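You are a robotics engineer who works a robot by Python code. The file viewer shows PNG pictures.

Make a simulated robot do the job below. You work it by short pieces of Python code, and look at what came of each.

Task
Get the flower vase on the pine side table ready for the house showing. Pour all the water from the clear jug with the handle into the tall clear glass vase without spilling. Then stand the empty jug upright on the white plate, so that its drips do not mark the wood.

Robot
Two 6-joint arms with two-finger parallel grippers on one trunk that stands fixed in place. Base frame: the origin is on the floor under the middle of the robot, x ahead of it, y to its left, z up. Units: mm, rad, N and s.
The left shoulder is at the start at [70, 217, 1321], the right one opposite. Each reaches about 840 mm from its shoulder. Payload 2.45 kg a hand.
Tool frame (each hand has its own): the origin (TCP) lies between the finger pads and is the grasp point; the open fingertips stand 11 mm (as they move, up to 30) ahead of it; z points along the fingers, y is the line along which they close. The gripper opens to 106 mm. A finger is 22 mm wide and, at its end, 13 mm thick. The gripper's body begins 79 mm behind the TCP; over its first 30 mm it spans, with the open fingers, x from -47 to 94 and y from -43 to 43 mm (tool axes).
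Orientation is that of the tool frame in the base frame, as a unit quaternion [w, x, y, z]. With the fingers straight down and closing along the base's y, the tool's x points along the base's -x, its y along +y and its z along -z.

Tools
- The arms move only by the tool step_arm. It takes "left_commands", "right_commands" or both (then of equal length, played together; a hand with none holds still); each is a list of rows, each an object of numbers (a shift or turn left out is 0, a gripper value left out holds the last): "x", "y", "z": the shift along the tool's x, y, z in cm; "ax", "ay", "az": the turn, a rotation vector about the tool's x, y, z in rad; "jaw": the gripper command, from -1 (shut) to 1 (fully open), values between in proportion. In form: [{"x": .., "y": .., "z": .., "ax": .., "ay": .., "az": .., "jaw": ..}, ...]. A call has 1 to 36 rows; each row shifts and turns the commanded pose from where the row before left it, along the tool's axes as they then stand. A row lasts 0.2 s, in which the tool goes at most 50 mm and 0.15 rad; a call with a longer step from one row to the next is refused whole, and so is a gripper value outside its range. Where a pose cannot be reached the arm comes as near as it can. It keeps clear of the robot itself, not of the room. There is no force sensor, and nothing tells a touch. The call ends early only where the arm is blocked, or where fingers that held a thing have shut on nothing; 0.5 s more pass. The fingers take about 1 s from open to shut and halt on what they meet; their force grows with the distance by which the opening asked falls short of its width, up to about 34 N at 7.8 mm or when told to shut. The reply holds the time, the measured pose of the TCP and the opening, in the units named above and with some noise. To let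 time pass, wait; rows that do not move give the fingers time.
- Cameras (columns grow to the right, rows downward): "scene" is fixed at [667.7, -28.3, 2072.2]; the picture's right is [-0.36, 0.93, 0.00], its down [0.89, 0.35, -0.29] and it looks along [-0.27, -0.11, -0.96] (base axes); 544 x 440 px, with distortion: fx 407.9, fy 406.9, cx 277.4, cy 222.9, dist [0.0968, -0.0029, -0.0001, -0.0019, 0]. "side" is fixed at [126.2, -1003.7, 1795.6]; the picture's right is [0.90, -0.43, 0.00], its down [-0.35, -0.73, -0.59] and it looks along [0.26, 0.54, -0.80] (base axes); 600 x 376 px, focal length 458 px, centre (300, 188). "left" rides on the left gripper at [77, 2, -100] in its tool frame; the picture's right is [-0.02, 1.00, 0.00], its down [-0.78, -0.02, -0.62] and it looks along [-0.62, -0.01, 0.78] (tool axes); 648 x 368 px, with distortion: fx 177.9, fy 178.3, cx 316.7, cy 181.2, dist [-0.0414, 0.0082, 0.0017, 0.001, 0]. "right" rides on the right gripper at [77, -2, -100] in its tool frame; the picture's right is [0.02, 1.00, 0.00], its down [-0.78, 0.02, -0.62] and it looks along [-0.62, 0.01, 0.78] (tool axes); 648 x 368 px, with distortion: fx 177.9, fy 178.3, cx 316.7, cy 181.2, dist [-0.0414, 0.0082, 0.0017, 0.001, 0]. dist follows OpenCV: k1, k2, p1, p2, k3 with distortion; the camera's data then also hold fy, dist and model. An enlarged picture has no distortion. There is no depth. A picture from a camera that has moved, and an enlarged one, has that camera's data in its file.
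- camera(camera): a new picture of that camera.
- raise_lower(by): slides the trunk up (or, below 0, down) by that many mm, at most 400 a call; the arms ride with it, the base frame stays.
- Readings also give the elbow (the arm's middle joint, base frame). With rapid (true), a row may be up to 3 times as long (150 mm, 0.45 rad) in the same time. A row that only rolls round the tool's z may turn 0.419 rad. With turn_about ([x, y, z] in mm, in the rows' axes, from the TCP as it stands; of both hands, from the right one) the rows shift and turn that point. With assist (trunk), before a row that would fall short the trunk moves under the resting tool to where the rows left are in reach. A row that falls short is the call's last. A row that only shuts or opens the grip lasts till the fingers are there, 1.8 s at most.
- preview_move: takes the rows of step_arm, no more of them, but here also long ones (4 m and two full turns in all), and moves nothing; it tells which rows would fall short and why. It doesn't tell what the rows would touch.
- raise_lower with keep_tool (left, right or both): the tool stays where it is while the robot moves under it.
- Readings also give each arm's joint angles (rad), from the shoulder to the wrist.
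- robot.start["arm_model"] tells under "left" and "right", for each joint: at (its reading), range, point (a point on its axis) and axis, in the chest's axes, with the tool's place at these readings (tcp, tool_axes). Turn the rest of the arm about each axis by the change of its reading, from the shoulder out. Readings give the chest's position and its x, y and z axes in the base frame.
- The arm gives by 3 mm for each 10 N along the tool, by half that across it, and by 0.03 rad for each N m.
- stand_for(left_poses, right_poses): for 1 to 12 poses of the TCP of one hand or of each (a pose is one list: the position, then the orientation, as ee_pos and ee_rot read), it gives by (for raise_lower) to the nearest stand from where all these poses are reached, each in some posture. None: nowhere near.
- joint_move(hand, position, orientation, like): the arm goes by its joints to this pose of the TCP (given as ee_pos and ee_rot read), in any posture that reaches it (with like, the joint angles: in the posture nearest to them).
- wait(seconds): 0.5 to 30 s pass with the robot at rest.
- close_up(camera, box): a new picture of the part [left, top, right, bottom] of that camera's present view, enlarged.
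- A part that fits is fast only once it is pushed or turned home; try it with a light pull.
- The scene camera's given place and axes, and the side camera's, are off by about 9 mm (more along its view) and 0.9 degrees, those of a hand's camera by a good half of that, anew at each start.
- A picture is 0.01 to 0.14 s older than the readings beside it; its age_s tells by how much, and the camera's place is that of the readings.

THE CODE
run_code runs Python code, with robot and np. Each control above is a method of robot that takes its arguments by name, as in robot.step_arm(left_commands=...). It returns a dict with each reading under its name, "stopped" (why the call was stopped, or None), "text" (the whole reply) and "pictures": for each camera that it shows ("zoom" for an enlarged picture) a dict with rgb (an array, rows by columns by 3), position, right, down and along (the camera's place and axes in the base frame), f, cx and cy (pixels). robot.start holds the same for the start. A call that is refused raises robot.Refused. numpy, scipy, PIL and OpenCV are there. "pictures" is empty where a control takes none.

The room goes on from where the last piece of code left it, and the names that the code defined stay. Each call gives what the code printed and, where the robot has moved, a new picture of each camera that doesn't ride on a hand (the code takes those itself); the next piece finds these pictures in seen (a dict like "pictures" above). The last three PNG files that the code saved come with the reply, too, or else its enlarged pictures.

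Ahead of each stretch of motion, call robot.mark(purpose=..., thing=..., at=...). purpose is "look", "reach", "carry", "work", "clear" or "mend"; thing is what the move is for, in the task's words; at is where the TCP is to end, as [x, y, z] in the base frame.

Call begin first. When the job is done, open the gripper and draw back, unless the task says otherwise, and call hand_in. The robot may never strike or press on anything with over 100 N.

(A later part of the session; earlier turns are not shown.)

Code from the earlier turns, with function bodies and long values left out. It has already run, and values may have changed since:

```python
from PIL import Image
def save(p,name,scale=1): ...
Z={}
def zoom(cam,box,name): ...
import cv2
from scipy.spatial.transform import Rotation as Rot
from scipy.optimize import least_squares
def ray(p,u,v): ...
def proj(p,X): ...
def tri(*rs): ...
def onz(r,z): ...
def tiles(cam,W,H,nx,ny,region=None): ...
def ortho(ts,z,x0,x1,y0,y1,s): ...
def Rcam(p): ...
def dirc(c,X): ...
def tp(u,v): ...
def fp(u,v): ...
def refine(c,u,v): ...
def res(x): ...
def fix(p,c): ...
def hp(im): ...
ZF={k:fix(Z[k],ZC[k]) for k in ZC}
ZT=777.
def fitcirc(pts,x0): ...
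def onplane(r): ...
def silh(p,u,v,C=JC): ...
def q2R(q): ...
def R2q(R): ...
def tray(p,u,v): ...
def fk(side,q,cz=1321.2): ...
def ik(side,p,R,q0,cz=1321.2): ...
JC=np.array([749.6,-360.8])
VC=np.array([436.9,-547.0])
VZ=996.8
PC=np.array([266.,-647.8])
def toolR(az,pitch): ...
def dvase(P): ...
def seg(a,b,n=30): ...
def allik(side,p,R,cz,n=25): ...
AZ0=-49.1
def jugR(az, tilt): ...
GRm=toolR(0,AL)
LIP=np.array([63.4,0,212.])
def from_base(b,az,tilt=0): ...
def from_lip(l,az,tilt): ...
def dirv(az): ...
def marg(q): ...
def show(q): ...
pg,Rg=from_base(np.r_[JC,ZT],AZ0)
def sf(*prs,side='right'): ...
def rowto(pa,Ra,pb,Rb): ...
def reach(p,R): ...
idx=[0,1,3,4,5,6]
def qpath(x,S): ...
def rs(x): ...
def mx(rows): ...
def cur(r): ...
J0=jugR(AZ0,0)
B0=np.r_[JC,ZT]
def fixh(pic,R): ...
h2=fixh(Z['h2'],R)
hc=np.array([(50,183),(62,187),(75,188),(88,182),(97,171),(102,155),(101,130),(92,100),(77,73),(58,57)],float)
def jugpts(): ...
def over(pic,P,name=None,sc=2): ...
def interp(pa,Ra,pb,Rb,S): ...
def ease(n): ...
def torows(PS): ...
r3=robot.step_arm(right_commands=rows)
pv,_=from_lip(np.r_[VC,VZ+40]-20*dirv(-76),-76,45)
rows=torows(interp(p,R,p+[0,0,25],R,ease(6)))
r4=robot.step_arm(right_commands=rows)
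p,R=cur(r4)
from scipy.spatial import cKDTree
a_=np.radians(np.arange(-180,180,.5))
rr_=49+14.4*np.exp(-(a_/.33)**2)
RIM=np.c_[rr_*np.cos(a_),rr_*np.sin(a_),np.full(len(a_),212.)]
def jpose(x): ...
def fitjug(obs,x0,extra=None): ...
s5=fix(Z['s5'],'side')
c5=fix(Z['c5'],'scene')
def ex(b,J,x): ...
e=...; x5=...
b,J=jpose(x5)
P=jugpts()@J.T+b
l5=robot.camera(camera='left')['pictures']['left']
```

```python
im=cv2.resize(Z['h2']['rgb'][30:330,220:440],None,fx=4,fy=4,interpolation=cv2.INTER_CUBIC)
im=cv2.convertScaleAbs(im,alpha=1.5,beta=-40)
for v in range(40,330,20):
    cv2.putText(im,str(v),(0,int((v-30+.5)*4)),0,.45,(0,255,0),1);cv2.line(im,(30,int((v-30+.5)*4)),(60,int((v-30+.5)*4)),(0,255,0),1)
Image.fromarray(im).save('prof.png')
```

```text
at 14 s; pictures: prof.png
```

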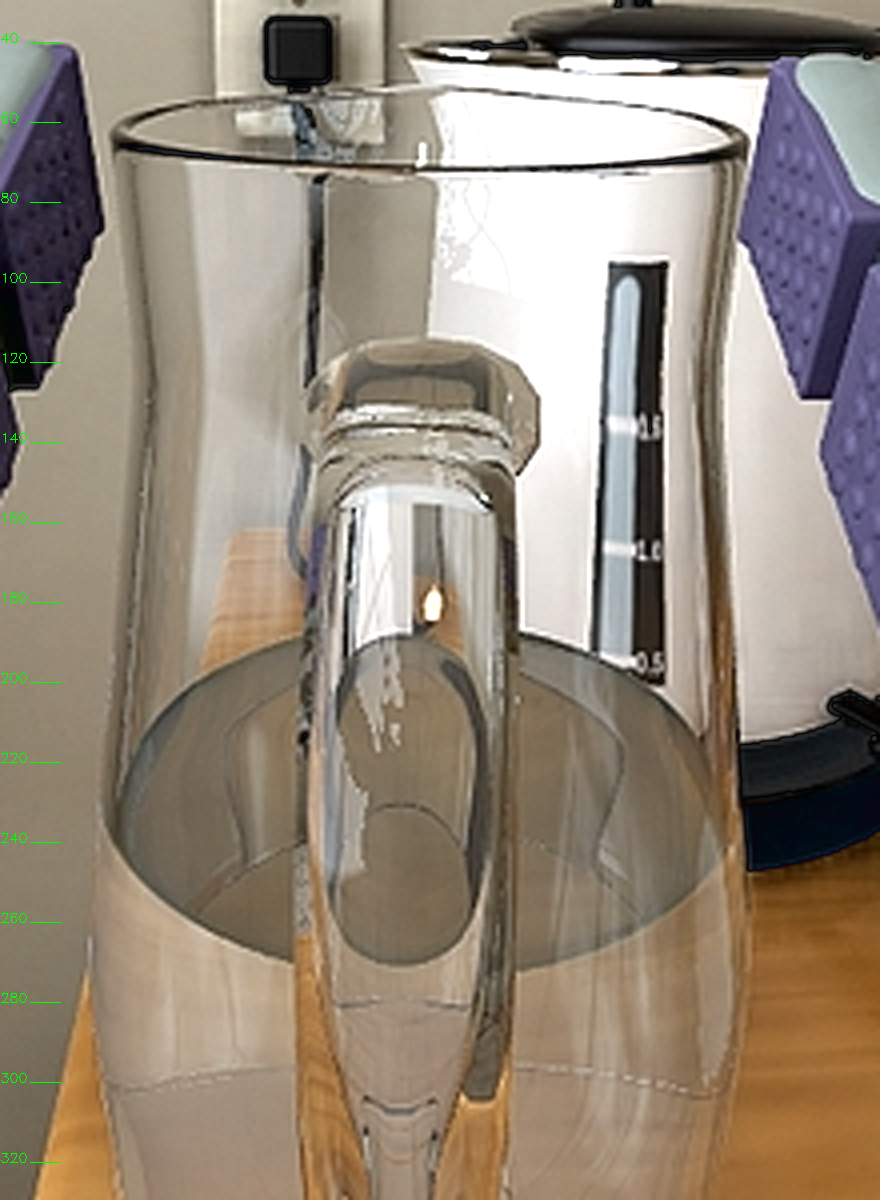

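```python
L=[(111,138),(117,200),(126,300),(132,380),(132,450),(129,520),(121,600),(112,700),(102,810),(92,920)]
Rr=[(748,145),(741,207),(731,307),(724,387),(724,457),(727,527),(731,607),(737,707),(744,817),(750,927)]
cv=lambda a:((a[0]+.5)/4-.5+220,(a[1]+.5)/4-.5+30)
for a,b_ in zip(L,Rr):
    A=silh(h2,*cv(a),JC);B=silh(h2,*cv(b_),JC);print(round(abs(A[0]-B[0]),1),(A[1]+B[1])/2)
print('cam in jug',J0.T@(h2['position']-B0))
# outer rim diameter from the scene view
pa_=ZF['a']
for a,b_ in [((205,128),(200,325)),((160,141),(252,309)),((180,132),(235,318))]:
    A=onz(ray(pa_,*a),989);B=onz(ray(pa_,*b_),989);print(np.linalg.norm(A[:2]-JC)+np.linalg.norm(B[:2]-JC))
```

```text
100.6 208.65
99.7 198.9
98.4 182.8
97.7 169.45
98.9 157.6
101.0 145.6
104.4 131.7
108.8 113.85
113.7 93.65
118.7 72.9
cam in jug [-218.892    4.27   236.059]
100.27398655279293
102.1415235986245
101.84352027646985
at 14 s; pictures: none, as the robot has not moved
```

```python
# refine lean with the base outline
BASE=np.c_[54*np.cos(a_),54*np.sin(a_),np.full(len(a_),4.)]
def dcurve(pic,P,uvs):
    uv=proj(pic,P);d,i=cKDTree(uv).query(uvs);t=uv[(i+1)%len(uv)]-uv[i-1];t/=np.linalg.norm(t,axis=1)[:,None];e=np.array(uvs)-uv[i]
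    return list(e[:,0]*t[:,1]-e[:,1]*t[:,0])
def ex2(b,J,x): return ex(b,J,x)+dcurve(s5,BASE@J.T+b,[(242,265),(265,313),(318,338),(350,330)])+dcurve(c5,BASE@J.T+b,[(375,255),(358,303)])
x5,e=fitjug([(s5,[(400,59),(361,93),(385,140),(440,171),(505,154),(470,94),(480,168),(435,67)]),(c5,[(125,178),(197,265),(118,358),(27,298),(70,209),(175,210),(175,327),(65,338)])],x5,ex2);print(x5,e)
b,J=jpose(x5);print(J0.T@(b-B0),'front edge',J0.T@(b+J@[52,0,0]-B0),'tcp in jug',J.T@(p-b))
SP=8.;SH=158.5
GRs=toolR(90,SP);Gs=np.array([0,0,SH])+4*GRs[:,2]
def sb(b,az,tilt=0):
    J=jugR(az,tilt);return b+J@Gs,J@GRs
def sl(l,az,tilt):
    J=jugR(az,tilt);return l+J@(Gs-LIP),J@GRs
qc=np.array(r4['right_joint angles'])
for C,az in [((670,-325),-74),((660,-325),-72),((660,-320),-68),((670,-320),-66)]:
    Jn=jugR(az,0);q,e=ik('right',np.r_[C,ZT]+Jn@[-92,0,173],Jn@GRm,qc,1176);print(C,az,'handle',show(q),round(e))
    ps,Rs=sb(np.r_[C,ZT],az)
    for back in (0,70):
        q,e=ik('right',ps-back*Rs[:,2],Rs,[.3,.4,0,1.4,-1.3,.6,-1.5],1176);pts=fk('right',q,1176)[2];print('   side',back,show(q),round(e),pts[3].round(),pts[5].round(),round(dvase(seg(pts[4],pts[5]))))
for cz in (1176,1260,1340):
  for az in (-80,-95,-110):
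    q=np.array([0,.6,0,2,-1.3,.6,-1.5]);print(cz,az)
    for tilt in (30,60,90,115):
        q,e=ik('right',*sl(np.r_[VC,VZ+20+max(0,60-tilt)]-(20+max(0,60-tilt))*dirv(az),az,tilt),q,cz);print('    ',tilt,show(q),round(e),fk('right',q,cz)[2][[3,5]].round().tolist())
  for az in (-95,-110,-125):
    q,e=ik('right',*sb(np.r_[PC,ZT+6],az),np.array([-.6,.6,0,2,-1.3,.6,-1.5]),cz);print('  place',az,show(q),round(e))
```

```text
[ 718.376 -321.919  791.12   -49.362   16.28    -0.327] [-1.4 -0.1  3.2  0.3  0.9  1.2 -1.1 -0.4 -1.3  0.6  2.7  3.9  3.3  4.8  2.1  1.5  0.2  0.7 -1.7  1.7 -0.2  1.9  1.4 -0.8 -1.9 -0.2 -0.1]
[-49.832   1.856  14.12 ] front edge [ 0.082  1.628 -0.457] tcp in jug [-89.343  -1.016 165.049]
(670, -325) -74 handle [0.92, -0.28, 0.19, -2.14, -1.74, -1.18] 7
   side 0 [0.18, 0.53, 1.58, -1.9, 0.43, -0.7] 0 [ 146. -369.  930.] [ 467. -383.  965.] 110
   side 70 [-0.1, 0.84, 1.81, -1.85, 0.22, -0.46] 0 [  79. -439.  975.] [ 401. -402.  975.] 95
(660, -325) -72 handle [0.75, -0.28, 0.48, -2.22, -1.66, -1.26] 0
   side 0 [0.15, 0.57, 1.6, -1.8, 0.43, -0.76] 0 [ 137. -379.  934.] [ 459. -390.  965.] 102
   side 70 [-0.15, 0.9, 1.82, -1.59, 0.19, -0.67] 0 [  73. -452.  990.] [ 393. -412.  975.] 88
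(660, -320) -68 handle [0.59, -0.3, 0.73, -2.29, -1.53, -1.3] 0
   side 0 [0.17, 0.58, 1.56, -1.65, 0.49, -0.91] 0 [ 143. -381.  936.] [ 464. -399.  965.] 94
   side 70 [-0.12, 0.91, 1.77, -1.25, 0.27, -1.01] 0 [  78. -452.  991.] [ 400. -425.  975.] 73
(670, -320) -66 handle [0.59, -0.29, 0.73, -2.29, -1.49, -1.29] 0
   side 0 [0.23, 0.56, 1.49, -1.58, 0.55, -1.0] 0 [ 156. -376.  938.] [ 477. -406.  965.] 89
   side 70 [-0.05, 0.86, 1.7, -1.22, 0.36, -1.07] 0 [  91. -444.  982.] [ 414. -434.  975.] 61
1176 -80
     30 [-0.98, 1.57, 1.95, -1.61, -1.26, 0.23] 125 [[86.0, -515.0, 1152.0], [261.0, -424.0, 895.0]]
     60 [-0.87, 1.57, 1.55, -2.03, -1.29, 1.35] 123 [[89.0, -515.0, 1154.0], [295.0, -551.0, 907.0]]
     90 [-0.73, 1.57, 1.34, -2.25, -1.35, 2.19] 125 [[92.0, -515.0, 1157.0], [322.0, -619.0, 953.0]]
     115 [-0.65, 1.57, 1.19, -2.32, -1.39, 2.78] 115 [[94.0, -515.0, 1158.0], [324.0, -661.0, 984.0]]
1176 -95
     30 [-0.75, 1.57, 2.31, -0.84, -1.26, -0.47] 90 [[92.0, -515.0, 1156.0], [281.0, -320.0, 981.0]]
     60 [-0.82, 1.57, 2.09, -1.16, -1.25, 0.39] 109 [[90.0, -515.0, 1155.0], [290.0, -380.0, 939.0]]
     90 [-0.8, 1.57, 1.91, -1.37, -1.28, 1.18] 125 [[91.0, -515.0, 1155.0], [309.0, -435.0, 930.0]]
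     115 [-0.79, 1.57, 1.65, -1.61, -1.31, 1.96] 128 [[91.0, -515.0, 1155.0], [319.0, -518.0, 926.0]]
1176 -110
     30 [-0.55, 1.57, 2.34, -0.46, -1.28, -0.67] 47 [[95.0, -515.0, 1161.0], [311.0, -313.0, 1030.0]]
     60 [-0.61, 1.57, 2.26, -0.64, -1.3, -0.02] 73 [[94.0, -515.0, 1159.0], [314.0, -334.0, 1006.0]]
     90 [-0.59, 1.57, 2.22, -0.71, -1.36, 0.55] 94 [[95.0, -515.0, 1160.0], [324.0, -345.0, 1008.0]]
     115 [-0.62, 1.57, 2.11, -0.85, -1.4, 1.13] 108 [[94.0, -515.0, 1159.0], [331.0, -375.0, 989.0]]
  place -95 [-0.92, 1.29, 1.07, 1.07, 0.96, -2.64] 152
  place -110 [-1.15, 1.26, 1.22, -1.72, -1.43, 0.26] 106
  place -125 [-1.15, 1.3, 1.62, -1.16, -1.51, -0.31] 109
1260 -80
     30 [-0.93, 1.39, 1.86, 1.31, 0.96, -2.78] 79 [[46.0, -511.0, 1205.0], [245.0, -449.0, 957.0]]
     60 [-0.82, 1.38, 1.66, 1.04, 0.96, -1.91] 83 [[49.0, -510.0, 1200.0], [269.0, -512.0, 963.0]]
     90 [-0.69, 1.36, 1.55, 0.9, 0.96, -1.21] 96 [[54.0, -509.0, 1194.0], [297.0, -546.0, 984.0]]
     115 [-0.6, 1.36, 1.44, 0.84, 0.96, -0.65] 97 [[59.0, -509.0, 1192.0], [311.0, -579.0, 1001.0]]
1260 -95
     30 [-0.95, 1.57, 2.11, -1.14, -1.14, -0.15] 51 [[87.0, -515.0, 1236.0], [256.0, -375.0, 998.0]]
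     60 [-0.98, 1.57, 1.93, -1.37, -1.17, 0.64] 65 [[86.0, -515.0, 1236.0], [259.0, -429.0, 976.0]]
     90 [-0.96, 1.57, 1.81, -1.5, -1.25, 1.33] 80 [[87.0, -515.0, 1236.0], [271.0, -467.0, 974.0]]
     115 [-0.95, 1.57, 1.66, -1.59, -1.31, 1.93] 84 [[87.0, -515.0, 1236.0], [276.0, -515.0, 973.0]]
1260 -110
     30 [-0.79, 1.57, 2.2, -0.73, -1.16, -0.42] 16 [[91.0, -515.0, 1239.0], [288.0, -350.0, 1043.0]]
     60 [-0.84, 1.57, 2.1, -0.9, -1.2, 0.26] 38 [[90.0, -515.0, 1238.0], [284.0, -377.0, 1020.0]]
     90 [-0.84, 1.57, 2.05, -1.0, -1.28, 0.86] 59 [[90.0, -515.0, 1238.0], [289.0, -393.0, 1015.0]]
     115 [-0.87, 1.57, 1.95, -1.1, -1.35, 1.42] 71 [[89.0, -515.0, 1238.0], [289.0, -424.0, 1001.0]]
  place -95 [-1.01, 1.22, 1.17, 1.1, 0.96, -2.77] 88
  place -110 [-1.02, 1.19, 1.28, 1.39, 0.96, -3.0] 86
  place -125 [-1.15, 1.22, 1.58, -1.25, -1.3, -0.26] 56
1340 -80
     30 [-1.06, 1.46, 1.82, 1.33, 0.96, -2.76] 27 [[56.0, -514.0, 1299.0], [217.0, -465.0, 1022.0]]
     60 [-0.96, 1.4, 1.66, 1.09, 0.96, -1.97] 30 [[46.0, -511.0, 1287.0], [231.0, -513.0, 1022.0]]
     90 [-0.82, 1.34, 1.56, 0.93, 0.96, -1.29] 46 [[39.0, -507.0, 1271.0], [253.0, -540.0, 1030.0]]
     115 [-0.73, 1.31, 1.47, 0.86, 0.96, -0.75] 51 [[41.0, -505.0, 1263.0], [266.0, -566.0, 1039.0]]
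1340 -95
     30 [-1.04, 1.57, 2.0, -1.25, -1.02, 0.0] 6 [[85.0, -515.0, 1315.0], [239.0, -409.0, 1050.0]]
     60 [-1.06, 1.57, 1.86, -1.43, -1.07, 0.73] 17 [[84.0, -515.0, 1314.0], [238.0, -452.0, 1037.0]]
     90 [-1.06, 1.57, 1.77, -1.53, -1.17, 1.37] 33 [[85.0, -515.0, 1315.0], [243.0, -480.0, 1035.0]]
     115 [-1.05, 1.57, 1.67, -1.58, -1.24, 1.92] 37 [[85.0, -515.0, 1315.0], [244.0, -514.0, 1033.0]]
1340 -110
     30 [-0.61, 0.92, 2.02, -1.02, -0.66, -0.69] 0 [[-9.0, -455.0, 1176.0], [279.0, -365.0, 1058.0]]
     60 [-0.82, 1.31, 1.98, -1.13, -0.88, 0.28] 0 [[34.0, -505.0, 1265.0], [263.0, -407.0, 1060.0]]
     90 [-0.97, 1.57, 1.95, -1.12, -1.18, 1.03] 17 [[87.0, -515.0, 1316.0], [262.0, -425.0, 1059.0]]
     115 [-1.0, 1.57, 1.86, -1.19, -1.26, 1.56] 27 [[86.0, -515.0, 1315.0], [258.0, -451.0, 1049.0]]
  place -95 [-1.04, 1.12, 1.15, -2.16, -1.1, 0.4] 0
  place -110 [-1.15, 1.17, 1.37, -1.69, -1.06, 0.07] 3
  place -125 [-1.15, 1.17, 1.55, -1.29, -1.1, -0.24] 3
at 14 s; pictures: none, as the robot has not moved
```

```python
p,R=cur(r4)
Pv=np.array([-61.,-1,179.2]);E=np.array([51.5,0,0]);PvT=R.T@(b+J@Pv-p);print(PvT)
def sm(x): x=np.clip(x,0,1);return (1-np.cos(np.pi*x))/2
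def standpath(C,az,n=24):
    E0=b+J@E;E1=np.r_[C,ZT]+jugR(az,0)@E;PS=[]
    for s in np.linspace(0,1,n+1):
        u=sm(s/.66);w=sm((s-.48)/.52)
        a=x5[3]+u*(az-x5[3]);Jn=Rot.from_euler('ZYX',[a,x5[4]*(1-w),x5[5]*(1-w)],degrees=True).as_matrix()
        Rn=Rot.from_euler('Z',a-x5[3],degrees=True).as_matrix()@R
        PS.append((E0+u*(E1-E0)+Jn@(Pv-E)-Rn@PvT,Rn))
    return PS
for C,az in [((665,-342),-72),((660,-340),-75),((660,-335),-75),((655,-345),-78)]:
    PS=standpath(C,az);rows=torows(PS);q,e=ik('right',*PS[-1],qc,1176)
    print(C,az,PS[0][0]-p,PS[-1][0],show(q),round(e),mx(rows),robot.preview_move(right_commands=rows)['text'])
for cz in (1420,1465):
  for az in (-90,-105,-120,-135):
    q=np.array([-.6,.6,0,2,-1.3,-.6,-.5]);print(cz,az)
    for tilt in (30,60,90,115):
        q,e=ik('right',*sl(np.r_[VC,VZ+20+max(0,60-tilt)]-(20+max(0,60-tilt))*dirv(az),az,tilt),q,cz);print('    ',tilt,show(q),round(e),fk('right',q,cz)[2][[3,5]].round().tolist())
  for az in (-110,-125,-140,-155):
    q,e=ik('right',*sb(np.r_[PC,ZT+6],az),np.array([-.6,.6,0,2,-1.3,-.6,-.5]),cz);print('  place',az,show(q),round(e))
```

```text
[-7.723 -0.093 30.723]
(665, -342) -72 [0. 0. 0.] [ 635.474 -254.677  950.563] [0.72, -0.26, 0.54, -2.2, -1.61, -1.28] 0 (np.float64(0.7531879480196052), np.float64(0.03898190894965201)) every row is in reach
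(660, -340) -75 [0. 0. 0.] [ 635.085 -251.251  950.563] [0.92, -0.26, 0.19, -2.13, -1.76, -1.18] 0 (np.float64(0.7531879480196065), np.float64(0.0441477707287189)) every row is in reach
(660, -335) -75 [0. 0. 0.] [ 635.085 -246.251  950.563] [0.92, -0.27, 0.19, -2.13, -1.77, -1.18] 1 (np.float64(0.7531879480196065), np.float64(0.0441477707287189)) every row is in reach
(655, -345) -78 [0. 0. 0.] [ 634.764 -255.069  950.563] [0.93, -0.25, 0.19, -2.1, -1.78, -1.2] 5 (np.float64(0.7531879480196116), np.float64(0.04931363250778544)) right hand would fall short: row 21 (row 21: the arm is stretched; short by 6.0 mm and 0.0 rad; the last pose is in reach with the trunk moved by -50.0 mm; with assist the robot looks for a place from which the rows are in reach)
1420 -90
     30 [-0.7, 0.88, 1.73, -2.19, -0.48, 0.39] 0 [[-30.0, -446.0, 1255.0], [226.0, -430.0, 1058.0]]
     60 [-0.71, 0.98, 1.63, -2.31, -0.61, 1.14] 0 [[-15.0, -465.0, 1275.0], [226.0, -475.0, 1060.0]]
     90 [-0.8, 1.16, 1.62, -2.14, -0.78, 1.65] 0 [[5.0, -491.0, 1316.0], [226.0, -503.0, 1080.0]]
     115 [-0.81, 1.21, 1.54, -2.12, -0.89, 2.15] 0 [[14.0, -496.0, 1326.0], [226.0, -532.0, 1084.0]]
1420 -105
     30 [-0.54, 0.65, 1.76, -1.65, -0.4, -0.29] 0 [[-26.0, -398.0, 1202.0], [263.0, -380.0, 1058.0]]
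     60 [-0.6, 0.81, 1.71, -1.84, -0.49, 0.57] 0 [[-21.0, -433.0, 1233.0], [252.0, -423.0, 1060.0]]
     90 [-0.7, 1.0, 1.73, -1.76, -0.66, 1.18] 0 [[-10.0, -469.0, 1279.0], [245.0, -450.0, 1080.0]]
     115 [-0.76, 1.12, 1.69, -1.74, -0.81, 1.72] 0 [[1.0, -485.0, 1306.0], [237.0, -478.0, 1084.0]]
1420 -120
     30 [-0.35, 0.45, 1.7, -1.31, -0.52, -0.78] 0 [[5.0, -346.0, 1158.0], [313.0, -340.0, 1058.0]]
     60 [-0.44, 0.61, 1.71, -1.43, -0.54, 0.01] 0 [[-7.0, -387.0, 1187.0], [290.0, -379.0, 1060.0]]
     90 [-0.54, 0.78, 1.77, -1.43, -0.65, 0.68] 0 [[-13.0, -428.0, 1224.0], [276.0, -404.0, 1080.0]]
     115 [-0.62, 0.92, 1.76, -1.45, -0.78, 1.27] 0 [[-11.0, -454.0, 1256.0], [262.0, -429.0, 1084.0]]
1420 -135
     30 [-0.15, 0.3, 1.57, -1.26, -0.71, -0.95] 0 [[56.0, -306.0, 1135.0], [370.0, -315.0, 1058.0]]
     60 [-0.26, 0.43, 1.63, -1.28, -0.7, -0.28] 0 [[29.0, -343.0, 1152.0], [339.0, -347.0, 1060.0]]
     90 [-0.36, 0.57, 1.73, -1.26, -0.76, 0.33] 0 [[10.0, -379.0, 1176.0], [319.0, -367.0, 1080.0]]
     115 [-0.45, 0.69, 1.76, -1.28, -0.86, 0.89] 0 [[-3.0, -408.0, 1202.0], [298.0, -387.0, 1084.0]]
  place -110 [-0.68, 0.8, 0.98, -2.31, -0.9, 0.3] 0
  place -125 [-0.74, 0.77, 1.2, -1.82, -0.83, -0.12] 0
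  place -140 [-0.7, 0.72, 1.32, -1.42, -0.89, -0.5] 0
  place -155 [-0.59, 0.65, 1.36, -1.15, -1.03, -0.77] 0
1465 -90
     30 [-0.57, 0.69, 1.55, -2.64, -0.47, 0.69] 0 [[-29.0, -406.0, 1256.0], [226.0, -430.0, 1058.0]]
     60 [-0.55, 0.77, 1.44, -2.72, -0.61, 1.38] 0 [[-17.0, -425.0, 1268.0], [226.0, -475.0, 1060.0]]
     90 [-0.6, 0.89, 1.45, -2.59, -0.71, 1.89] 0 [[-11.0, -449.0, 1294.0], [226.0, -503.0, 1080.0]]
     115 [-0.58, 0.93, 1.37, -2.56, -0.81, 2.36] 0 [[-2.0, -457.0, 1301.0], [226.0, -532.0, 1084.0]]
1465 -105
     30 [-0.45, 0.52, 1.58, -2.07, -0.38, 0.03] 0 [[-16.0, -366.0, 1220.0], [263.0, -380.0, 1058.0]]
     60 [-0.49, 0.64, 1.53, -2.24, -0.46, 0.84] 0 [[-15.0, -396.0, 1241.0], [252.0, -423.0, 1060.0]]
     90 [-0.56, 0.78, 1.56, -2.15, -0.57, 1.39] 0 [[-17.0, -427.0, 1270.0], [245.0, -450.0, 1080.0]]
     115 [-0.59, 0.86, 1.52, -2.12, -0.68, 1.89] 0 [[-13.0, -443.0, 1287.0], [237.0, -478.0, 1084.0]]
1465 -120
     30 [-0.29, 0.37, 1.52, -1.62, -0.48, -0.53] 0 [[18.0, -324.0, 1191.0], [313.0, -340.0, 1058.0]]
     60 [-0.36, 0.49, 1.53, -1.75, -0.5, 0.25] 0 [[4.0, -358.0, 1210.0], [290.0, -379.0, 1060.0]]
     90 [-0.45, 0.62, 1.6, -1.72, -0.58, 0.86] 0 [[-8.0, -392.0, 1235.0], [276.0, -404.0, 1080.0]]
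     115 [-0.51, 0.72, 1.59, -1.73, -0.68, 1.4] 0 [[-13.0, -414.0, 1256.0], [262.0, -429.0, 1084.0]]
1465 -135
     30 [-0.1, 0.25, 1.38, -1.47, -0.67, -0.74] 0 [[70.0, -293.0, 1176.0], [370.0, -315.0, 1058.0]]
     60 [-0.21, 0.36, 1.45, -1.51, -0.65, -0.08] 0 [[42.0, -323.0, 1187.0], [339.0, -347.0, 1060.0]]
     90 [-0.3, 0.47, 1.56, -1.49, -0.7, 0.49] 0 [[20.0, -352.0, 1203.0], [319.0, -367.0, 1080.0]]
     115 [-0.38, 0.56, 1.6, -1.5, -0.78, 1.02] 0 [[5.0, -376.0, 1220.0], [298.0, -387.0, 1084.0]]
  place -110 [-0.39, 0.66, 0.59, -2.64, -1.0, 0.48] 0
  place -125 [-0.52, 0.64, 0.91, -2.13, -0.83, 0.07] 0
  place -140 [-0.51, 0.59, 1.05, -1.68, -0.83, -0.34] 0
  place -155 [-0.43, 0.53, 1.1, -1.36, -0.95, -0.64] 0
at 14 s; pictures: scene, side
```

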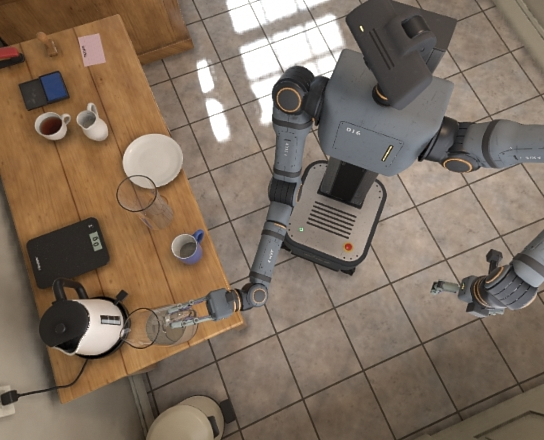

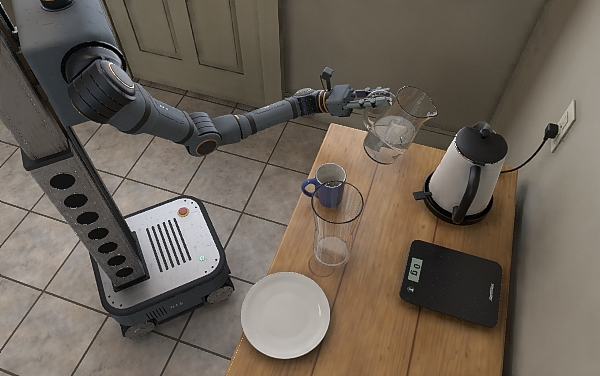

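```python
PS=standpath((658,-341),-73.5,24);rows=torows(PS)
print(robot.preview_move(right_commands=rows)['text'])
robot.mark(purpose='mend',thing='clear jug with the handle',at=PS[-1][0].round().tolist())
r5=robot.step_arm(right_commands=rows);print(r5['text'])
p,R=cur(r5);print(p-PS[-1][0],Rot.from_matrix(PS[-1][1].T@R).as_rotvec())
zoom('right',[200,100,430,300],'h6');zoom('side',[290,75,430,180],'s6');zoom('scene',[135,250,255,335],'c6')
```

```text
every row is in reach
time: 18.9
left_ee_pos: [402.5, 338.8, 1077.5]
left_ee_rot: [-0.001, 0.0, 1.0, -0.001]
left_opening: 106.1
left_joint angles: [-0.007, 2.368, 0.0, 2.063, 2.302, -1.218, 0.36]
left_elbow: [99.6, 424.9, 1387.2]
right_ee_pos: [631.1, -250.8, 953.8]
right_ee_rot: [0.501, 0.427, -0.318, 0.683]
right_opening: 22.2
right_joint angles: [0.691, -0.264, 0.0, 0.593, -2.231, -1.623, -1.292]
right_elbow: [275.7, -140.7, 973.0]
right joints allow a turn about the tool's z of: [4.189, -1.571]
trunk travel left (down, up): [-649.0, 291.0]
chest position: [4.1, 1.1, 1176.4]
chest axes: [[1.0, 0.0, -0.0036], [0.0, 1.0, -0.0016], [0.0036, 0.0016, 1.0]]
[0.33  2.134 3.237] [0.008 0.023 0.015]
h6 (372, 648, 3) {'position': array([ 595.6, -131.1,  979.5]), 'right': array([-0.957, -0.288,  0.013]), 'down': array([-0.076,  0.207, -0.975]), 'along': array([ 0.279, -0.935, -0.22 ]), 'f': 322.2, 'cx': 327.8, 'cy': 151.1, 'age_s': 0.024}
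s6 (376, 600, 3) {'position': array([  126.2, -1003.7,  1795.6]), 'right': array([ 0.903, -0.43 ,  0.   ]), 'down': array([-0.346, -0.727, -0.594]), 'along': array([ 0.255,  0.536, -0.805]), 'f': 1641.7, 'cx': 85.1, 'cy': 404.6, 'age_s': 0.04}
c6 (442, 544, 3) {'position': array([ 667.7,  -28.3, 2072.2]), 'right': array([-0.363,  0.932,  0.   ]), 'down': array([ 0.892,  0.347, -0.29 ]), 'along': array([-0.27 , -0.105, -0.957]), 'f': 1874.7, 'cx': 645.7, 'cy': -97.2, 'age_s': 0.021}
at 19 s; pictures: scene, side, h6.png, s6.png, c6.png
```

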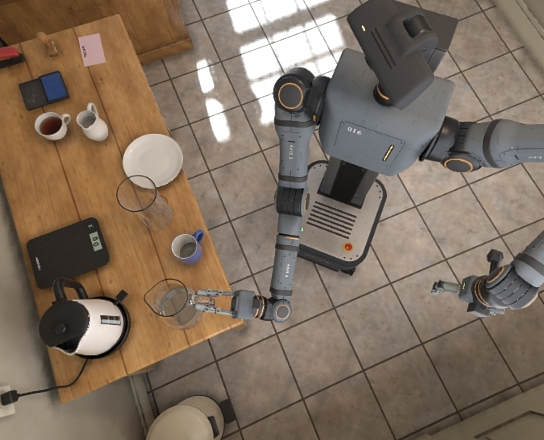

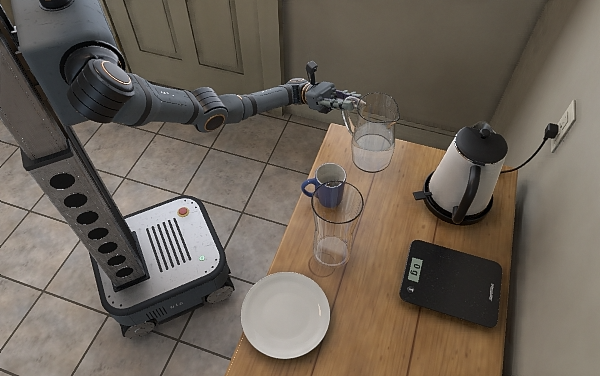

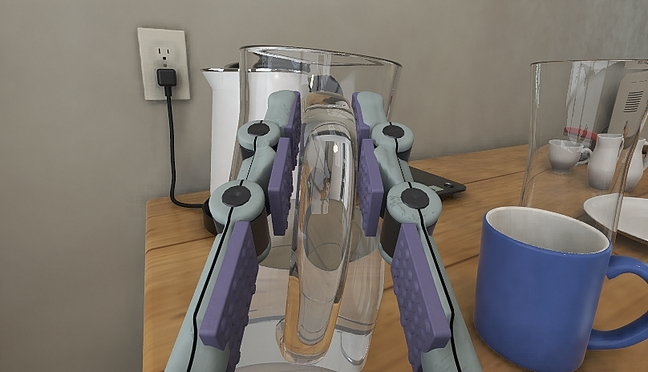

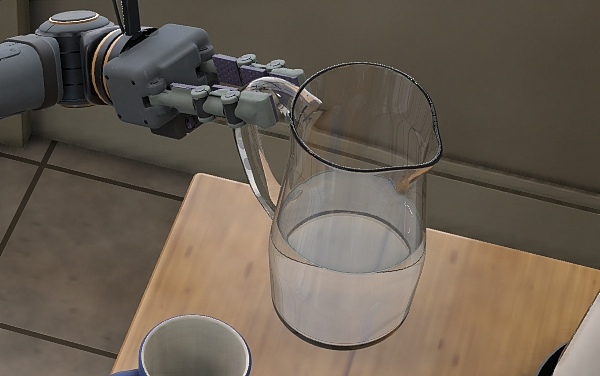

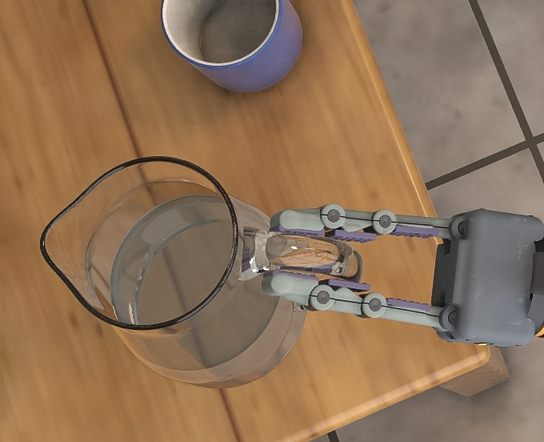

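```python
s6=fix(Z['s6'],'side');c6=fix(Z['c6'],'scene');h6=fixh(Z['h6'],R)
def ex(b,J,x):
    return list((proj(s6,b+J@LIP)[0]-[437,159])/2)+list((proj(c6,b+J@LIP)[0]-[42,241])/2)+dcurve(s6,BASE@J.T+b,[(275,305),(300,338),(345,350),(385,338),(408,308)])+dcurve(c6,BASE@J.T+b,[(303,325),(265,374)])
x6,e=fitjug([(s6,[(355,63),(292,120),(310,153),(372,171),(420,88),(435,120),(315,76),(410,167)]),(c6,[(150,158),(236,235),(145,327),(212,178),(210,297),(90,311),(100,181)])],np.r_[670,-335,781,-73,0,5],ex);print(x6,e)
b6,J6=jpose(x6);print('axis',J6[:,2],'tcp in jug',J6.T@(p-b6))
P=jugpts()@J6.T+b6
over(s6,P,'o2.png');over(c6,P,'o3.png');over(h6,P,'o1.png');
```

```text
[ 683.23  -332.377  781.217  -68.031   -0.175    5.578] [-1.2  1.7  0.1 -0.4 -0.  -1.1  0.1  0.3 -0.8 -0.4  1.4 -0.7  0.5 -0.6  1.4 -0.   0.7 -1.4  0.6  0.5 -0.9 -1.  -0.6 -0.6 -1.4  0. ]
axis [-0.091 -0.034  0.995] tcp in jug [-94.626  -0.939 173.788]
at 19 s; pictures: o2.png, o3.png, o1.png
```

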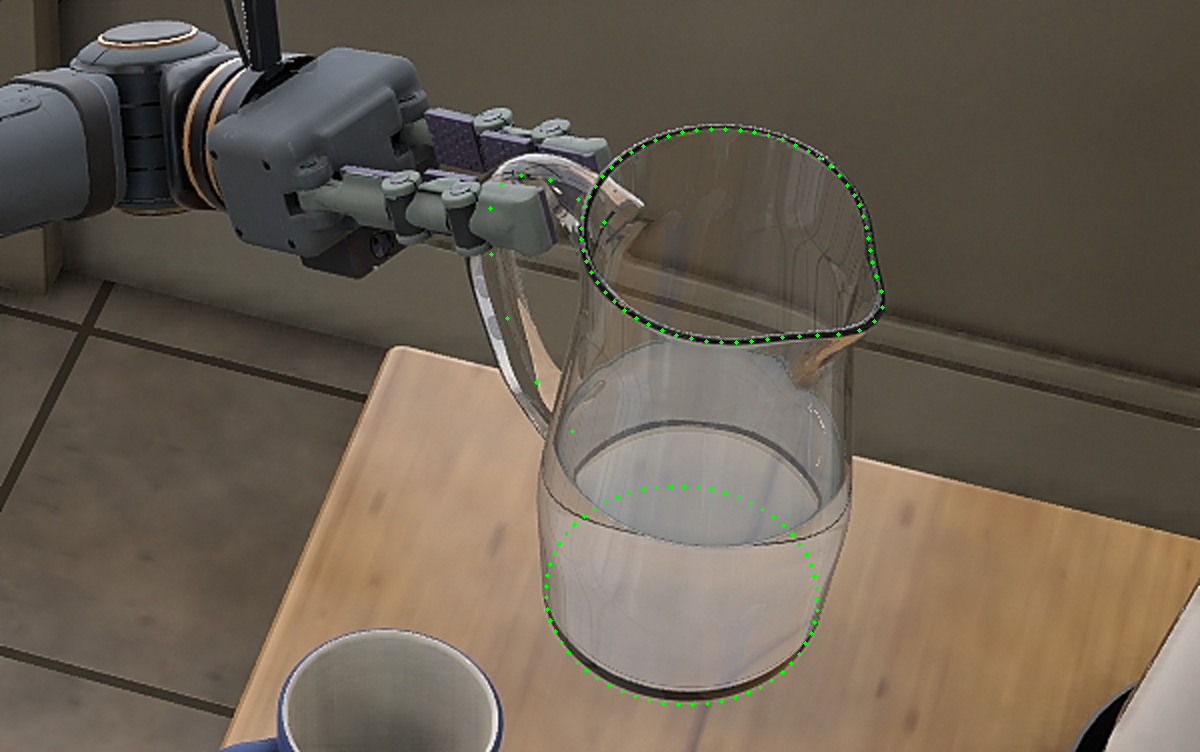

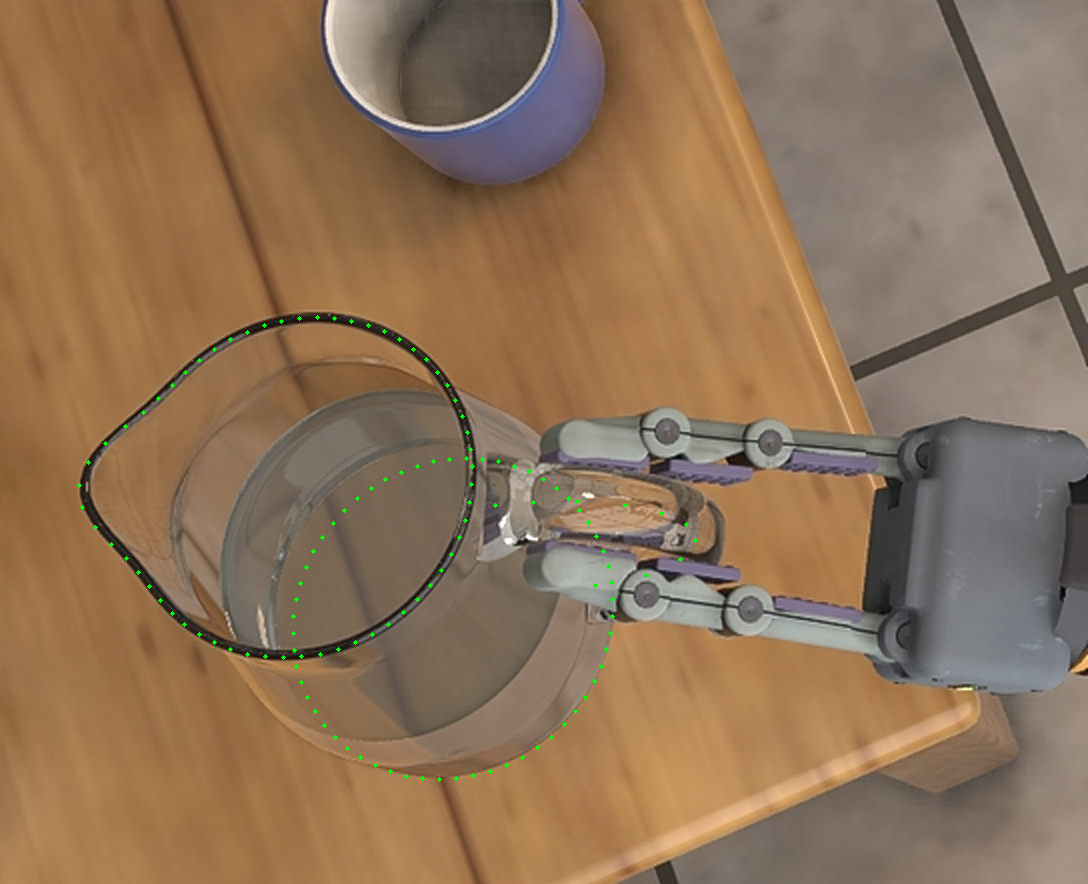

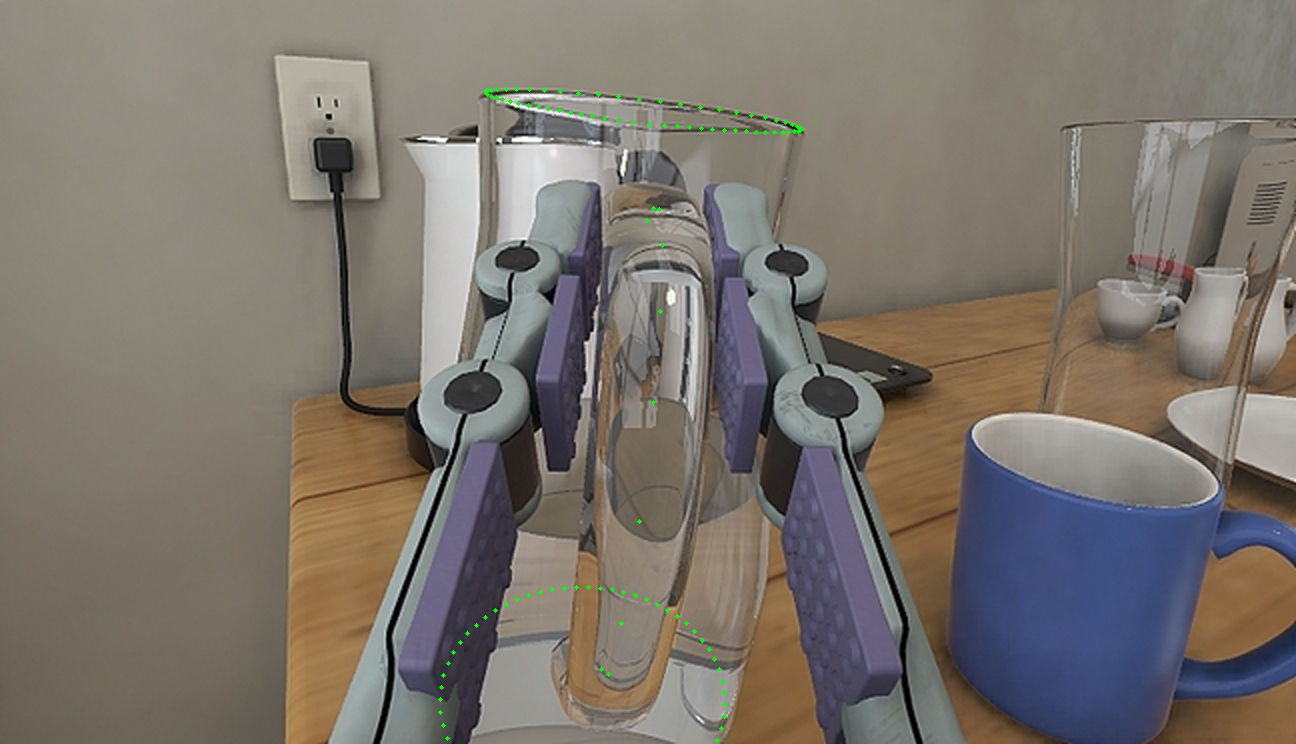

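```python
Rn=Rot.from_euler('Z',2.5,degrees=True).as_matrix()@R
Jn=jugR(-71,0);pn=np.array([682.5,-333,ZT])+Jn@[-93.5,-1,173.3]
rows=torows(interp(p,R,pn,Rn,ease(6)));rows[-1]['jaw']=-0.6
rows+=[dict(z=0.,jaw=-0.45),dict(z=-0.1,jaw=-0.2),dict(z=-0.3,jaw=0.1)]
print(pn-p,robot.preview_move(right_commands=rows)['text'])
robot.mark(purpose='mend',thing='clear jug with the handle',at=pn.round().tolist())
r6=robot.step_arm(right_commands=rows);print(r6['text'])
p,R=cur(r6)
zoom('right',[200,100,430,300],'h7');zoom('side',[300,75,440,180],'s7');zoom('scene',[135,260,245,340],'c7')
```

```text
[20.014  5.88  -3.5  ] right hand would fall short: row 6 (row 6: the arm is stretched; short by 3.0 mm and 0.0 rad; the last pose is in reach with the trunk moved by -450.0 mm; with assist the robot looks for a place from which the rows are in reach)
time: 22.4
left_ee_pos: [402.2, 338.7, 1078.0]
left_ee_rot: [-0.001, 0.0, 1.0, 0.0]
left_opening: 106.1
left_joint angles: [-0.007, 2.368, 0.0, 2.061, 2.304, -1.22, 0.358]
left_elbow: [100.0, 424.5, 1389.2]
right_ee_pos: [647.8, -246.3, 946.9]
right_ee_rot: [0.491, 0.437, -0.311, 0.686]
right_opening: 58.6
right_joint angles: [0.888, -0.255, 0.0, 0.23, -2.171, -1.703, -1.157]
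right_elbow: [312.5, -141.2, 1019.4]
right hand out of reach, approached as far as the arm can: row 9 (row 9: the arm is stretched; short by 4.0 mm and 0.0 rad)
right joints allow a turn about the tool's z of: [4.189, -1.92]
trunk travel left (down, up): [-649.0, 291.0]
chest position: [3.8, 0.2, 1175.8]
chest axes: [[1.0, 0.0, -0.003], [0.0, 1.0, -0.0011], [0.003, 0.0011, 1.0]]
h7 (372, 648, 3) {'position': array([ 609.2, -126.2,  974.8]), 'right': array([-0.949, -0.314,  0.023]), 'down': array([-0.093,  0.21 , -0.973]), 'along': array([ 0.301, -0.926, -0.229]), 'f': 322.2, 'cx': 327.8, 'cy': 151.1, 'age_s': 0.029}
s7 (376, 600, 3) {'position': array([  126.2, -1003.7,  1795.6]), 'right': array([ 0.903, -0.43 ,  0.   ]), 'down': array([-0.346, -0.727, -0.594]), 'along': array([ 0.255,  0.536, -0.805]), 'f': 1641.7, 'cx': 49.3, 'cy': 404.6, 'age_s': 0.044}
c7 (442, 544, 3) {'position': array([ 667.7,  -28.3, 2072.2]), 'right': array([-0.363,  0.932,  0.   ]), 'down': array([ 0.892,  0.347, -0.29 ]), 'along': array([-0.27 , -0.105, -0.957]), 'f': 2047.7, 'cx': 704.8, 'cy': -163.6, 'age_s': 0.025}
at 22 s; pictures: scene, side, h7.png, s7.png, c7.png
```

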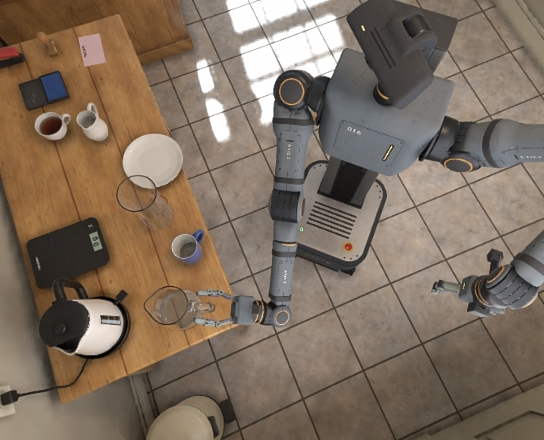

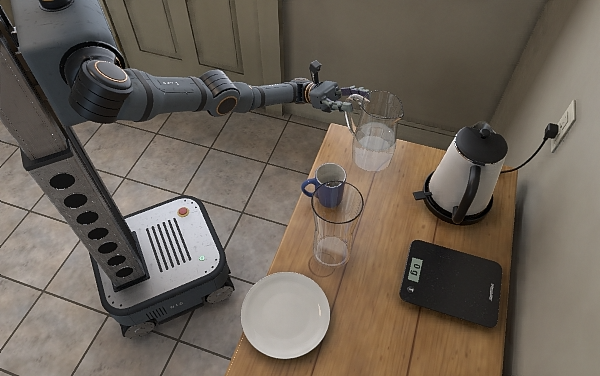

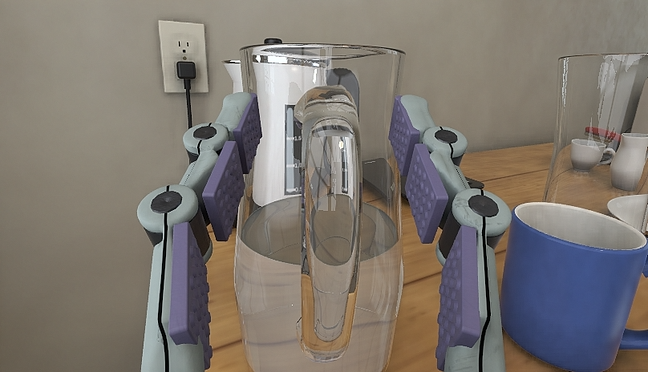

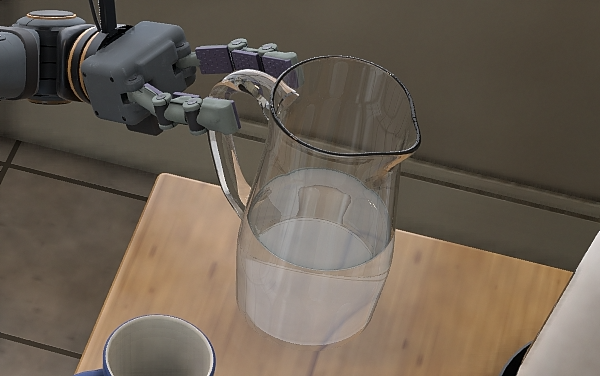

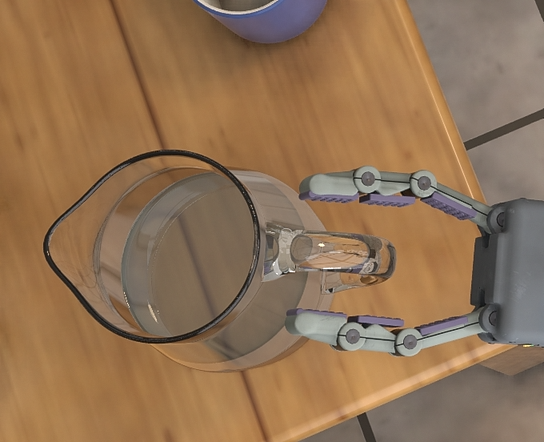

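```python
s7=fix(Z['s7'],'side');c7=fix(Z['c7'],'scene');h7=fixh(Z['h7'],R)
def ex(b,J,x):
    return list((proj(s7,b+J@LIP)[0]-[416,146])/2)+list((proj(c7,b+J@LIP)[0]-[45,245])/2)+[x[4]*10,x[5]*10,(x[2]-ZT)*3]+list((proj(c7,b+J@[-88,0,182])[0]-[357,252])/2)
x7,e=fitjug([(s7,[(335,56),(272,100),(295,139),(355,155),(398,80),(413,110),(295,66),(392,153)]),(c7,[(170,152),(258,240),(165,340),(232,177),(232,306),(100,319),(105,180)])],np.r_[683,-333,777,-71,0,0],ex);print(x7,e)
B1=np.r_[x7[:2],ZT];AZ1=x7[3];J1=jugR(AZ1,0)
P=jugpts()@J1.T+B1;over(c7,P,'o3.png');over(h7,P,'o1.png')
# jug point cloud and finger points for clearance
hs=np.array([0,35,76,97,117,135,148.6,160.6,172,186,202,212]);rs_=np.array([54,58,59.3,56.8,54.4,52.2,50.5,49.5,48.9,49.2,49.9,50.5])
hcf=np.c_[np.interp(np.linspace(0,9,60),range(10),hc[:,0]),np.interp(np.linspace(0,9,60),range(10),hc[:,1])]
HP=np.c_[-hcf[:,0],0*hcf[:,0],hcf[:,1]];HT=cKDTree(HP)
def djug(Pw,b,J):
    Q=(Pw-b)@J;r=np.hypot(Q[:,0],Q[:,1])
    db=np.hypot(np.maximum(r-np.interp(Q[:,2],hs,rs_),0),np.maximum(Q[:,2]-213,0))
    return db,HT.query(Q)[0]-11,np.linalg.norm(Q-[52,0,205],axis=1)-13
def fingers(op):
    adv={106:0}.get(op,np.interp(op,[20,68,90,106],[19,14,7,0]))
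    return np.array([[x,s*(op/2+t),z+adv] for x in(-11,0,11) for s in(-1,1) for z in np.arange(-55,16,7.) for t in(0,19 if z<-12 else 13)])
SAZ=AZ1+90-3
Rs=toolR(SAZ,SP);ps=B1+[0,0,SH]+2*Rs[:,2]
pre=ps-58*Rs[:,2]
qa=np.array(r6['right_joint angles']);qb,e=ik('right',pre,Rs,[0,.8,0,1.7,-1.5,.3,-.8],1176);print(show(qb),e)
def qpath2(x,S,qa,qb):
    a=np.zeros((3,7));a[:,idx]=x.reshape(3,6)
    return [qa+s*(qb-qa)+np.sin(np.pi*s)*a[0]+np.sin(2*np.pi*s)*a[1]+np.sin(3*np.pi*s)*a[2] for s in S]
FO=fingers(106);FH=fingers(60)
def rs(x):
    Q=qpath2(x,np.linspace(0,1,21),qa,qb);Fk=[fk('right',q,1176) for q in Q];r=[]
    for i in range(20):
        r+=list((Fk[i+1][0]-Fk[i][0])/30)+list(Rot.from_matrix(Fk[i][1].T@Fk[i+1][1]).as_rotvec()/.2)+list((Q[i+1]-Q[i])/.6)
    for q,f in zip(Q[1:-1],Fk[1:-1]):
        d=min(a.min() for a in djug(FO@f[1].T+f[0],B1,J1))
        r+=[min(0,d-22)/4,30*min(0,q[1]+.255),min(0,dvase(seg(f[2][4],f[2][5]))-80)/5]
    return r
x0=np.zeros(18);x0[0]=0.1
s=least_squares(rs,x0,max_nfev=60);xq=s.x
S=np.linspace(0,1,19);S=.5*S+.5*sm(S)
Q=qpath2(xq,S,qa,qb);Fk=[fk('right',q,1176) for q in Q]
for q,f in zip(Q,Fk): print(show(q),f[0].round(),f[1][:,2].round(2),f[2][5].round(),[round(a.min()) for a in djug(FO@f[1].T+f[0],B1,J1)],round(djug(FH@f[1].T+f[0],B1,J1)[1].min()),round(dvase(seg(f[2][4],f[2][5]))))
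print(p-Fk[0][0])
```

```text
[ 681.78  -330.655  776.947  -68.105    0.018    0.023] [-0.3  2.1  0.  -0.9 -1.3 -1.8  1.3 -0.1  0.   0.4  1.8  0.8  1.2  1.3  1.3 -0.4  0.9 -0.7  0.4  0.2  0.2 -0.2 -7.2 -0.5]
[0.01, 0.77, 1.69, -1.57, 0.34, -0.81] 2.436941602268264e-13
[0.89, -0.26, 0.23, -2.17, -1.7, -1.16] [ 645. -248.  949.] [ 0.29 -0.86  0.43] [581. -62. 857.] [36, 38, 123] 14 380
[0.9, -0.24, 0.26, -2.12, -1.66, -1.17] [ 656. -263.  956.] [ 0.29 -0.88  0.39] [593. -73. 872.] [25, 38, 107] 15 372
[0.92, -0.21, 0.3, -2.07, -1.59, -1.18] [ 671. -282.  965.] [ 0.29 -0.89  0.34] [607. -88. 891.] [8, 30, 88] 9 362
[0.93, -0.18, 0.35, -2.02, -1.51, -1.19] [ 688. -304.  973.] [ 0.31 -0.9   0.3 ] [ 619. -109.  909.] [0, 25, 59] 2 348
[0.93, -0.13, 0.41, -1.98, -1.39, -1.19] [ 707. -333.  978.] [ 0.36 -0.9   0.26] [ 628. -138.  921.] [0, 21, 27] 14 329
[0.89, -0.06, 0.49, -1.96, -1.23, -1.16] [ 725. -367.  979.] [ 0.44 -0.86  0.25] [ 631. -179.  924.] [0, 49, 14] 53 302
[0.82, 0.02, 0.59, -1.97, -1.04, -1.12] [ 739. -405.  973.] [ 0.54 -0.8   0.26] [ 622. -231.  916.] [13, 88, 27] 93 265
[0.73, 0.13, 0.71, -1.99, -0.84, -1.06] [ 742. -443.  963.] [ 0.64 -0.71  0.28] [ 602. -289.  904.] [22, 104, 36] 118 219
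[0.61, 0.23, 0.85, -2.0, -0.65, -1.0] [ 735. -475.  957.] [ 0.74 -0.62  0.28] [ 575. -342.  897.] [29, 114, 30] 134 170
[0.51, 0.33, 1.0, -1.97, -0.51, -0.95] [ 721. -496.  963.] [ 0.8  -0.53  0.28] [ 547. -381.  903.] [32, 120, 25] 145 129
[0.42, 0.41, 1.15, -1.89, -0.43, -0.92] [ 706. -503.  984.] [ 0.84 -0.46  0.29] [ 524. -402.  921.] [33, 122, 22] 149 104
[0.35, 0.48, 1.29, -1.78, -0.39, -0.91] [ 693. -498. 1013.] [ 0.85 -0.41  0.32] [ 508. -409.  943.] [30, 120, 27] 148 92
[0.3, 0.53, 1.41, -1.67, -0.35, -0.91] [ 683. -486. 1038.] [ 0.87 -0.35  0.34] [ 494. -409.  964.] [34, 117, 41] 143 89
[0.25, 0.57, 1.5, -1.58, -0.28, -0.91] [ 678. -466. 1051.] [ 0.9  -0.27  0.33] [ 481. -407.  979.] [44, 111, 54] 133 88
[0.2, 0.61, 1.57, -1.53, -0.18, -0.89] [ 674. -440. 1048.] [ 0.94 -0.15  0.29] [ 469. -407.  985.] [42, 97, 53] 114 86
[0.15, 0.66, 1.62, -1.52, -0.05, -0.87] [ 668. -412. 1031.] [ 0.98 -0.01  0.21] [ 456. -409.  985.] [27, 73, 40] 88 83
[0.1, 0.7, 1.65, -1.53, 0.09, -0.85] [ 659. -385. 1003.] [0.99 0.12 0.1 ] [ 445. -412.  981.] [3, 39, 48] 52 80
[0.05, 0.74, 1.67, -1.55, 0.23, -0.83] [ 645. -364.  972.] [ 0.97  0.24 -0.02] [ 434. -416.  977.] [0, 12, 31] 20 77
[0.01, 0.77, 1.69, -1.57, 0.34, -0.81] [ 629. -349.  943.] [ 0.94  0.32 -0.14] [ 426. -418.  974.] [17, 26, 38] 14 75
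[ 3.089  1.483 -2.059]
at 22 s; pictures: o3.png, o1.png
```

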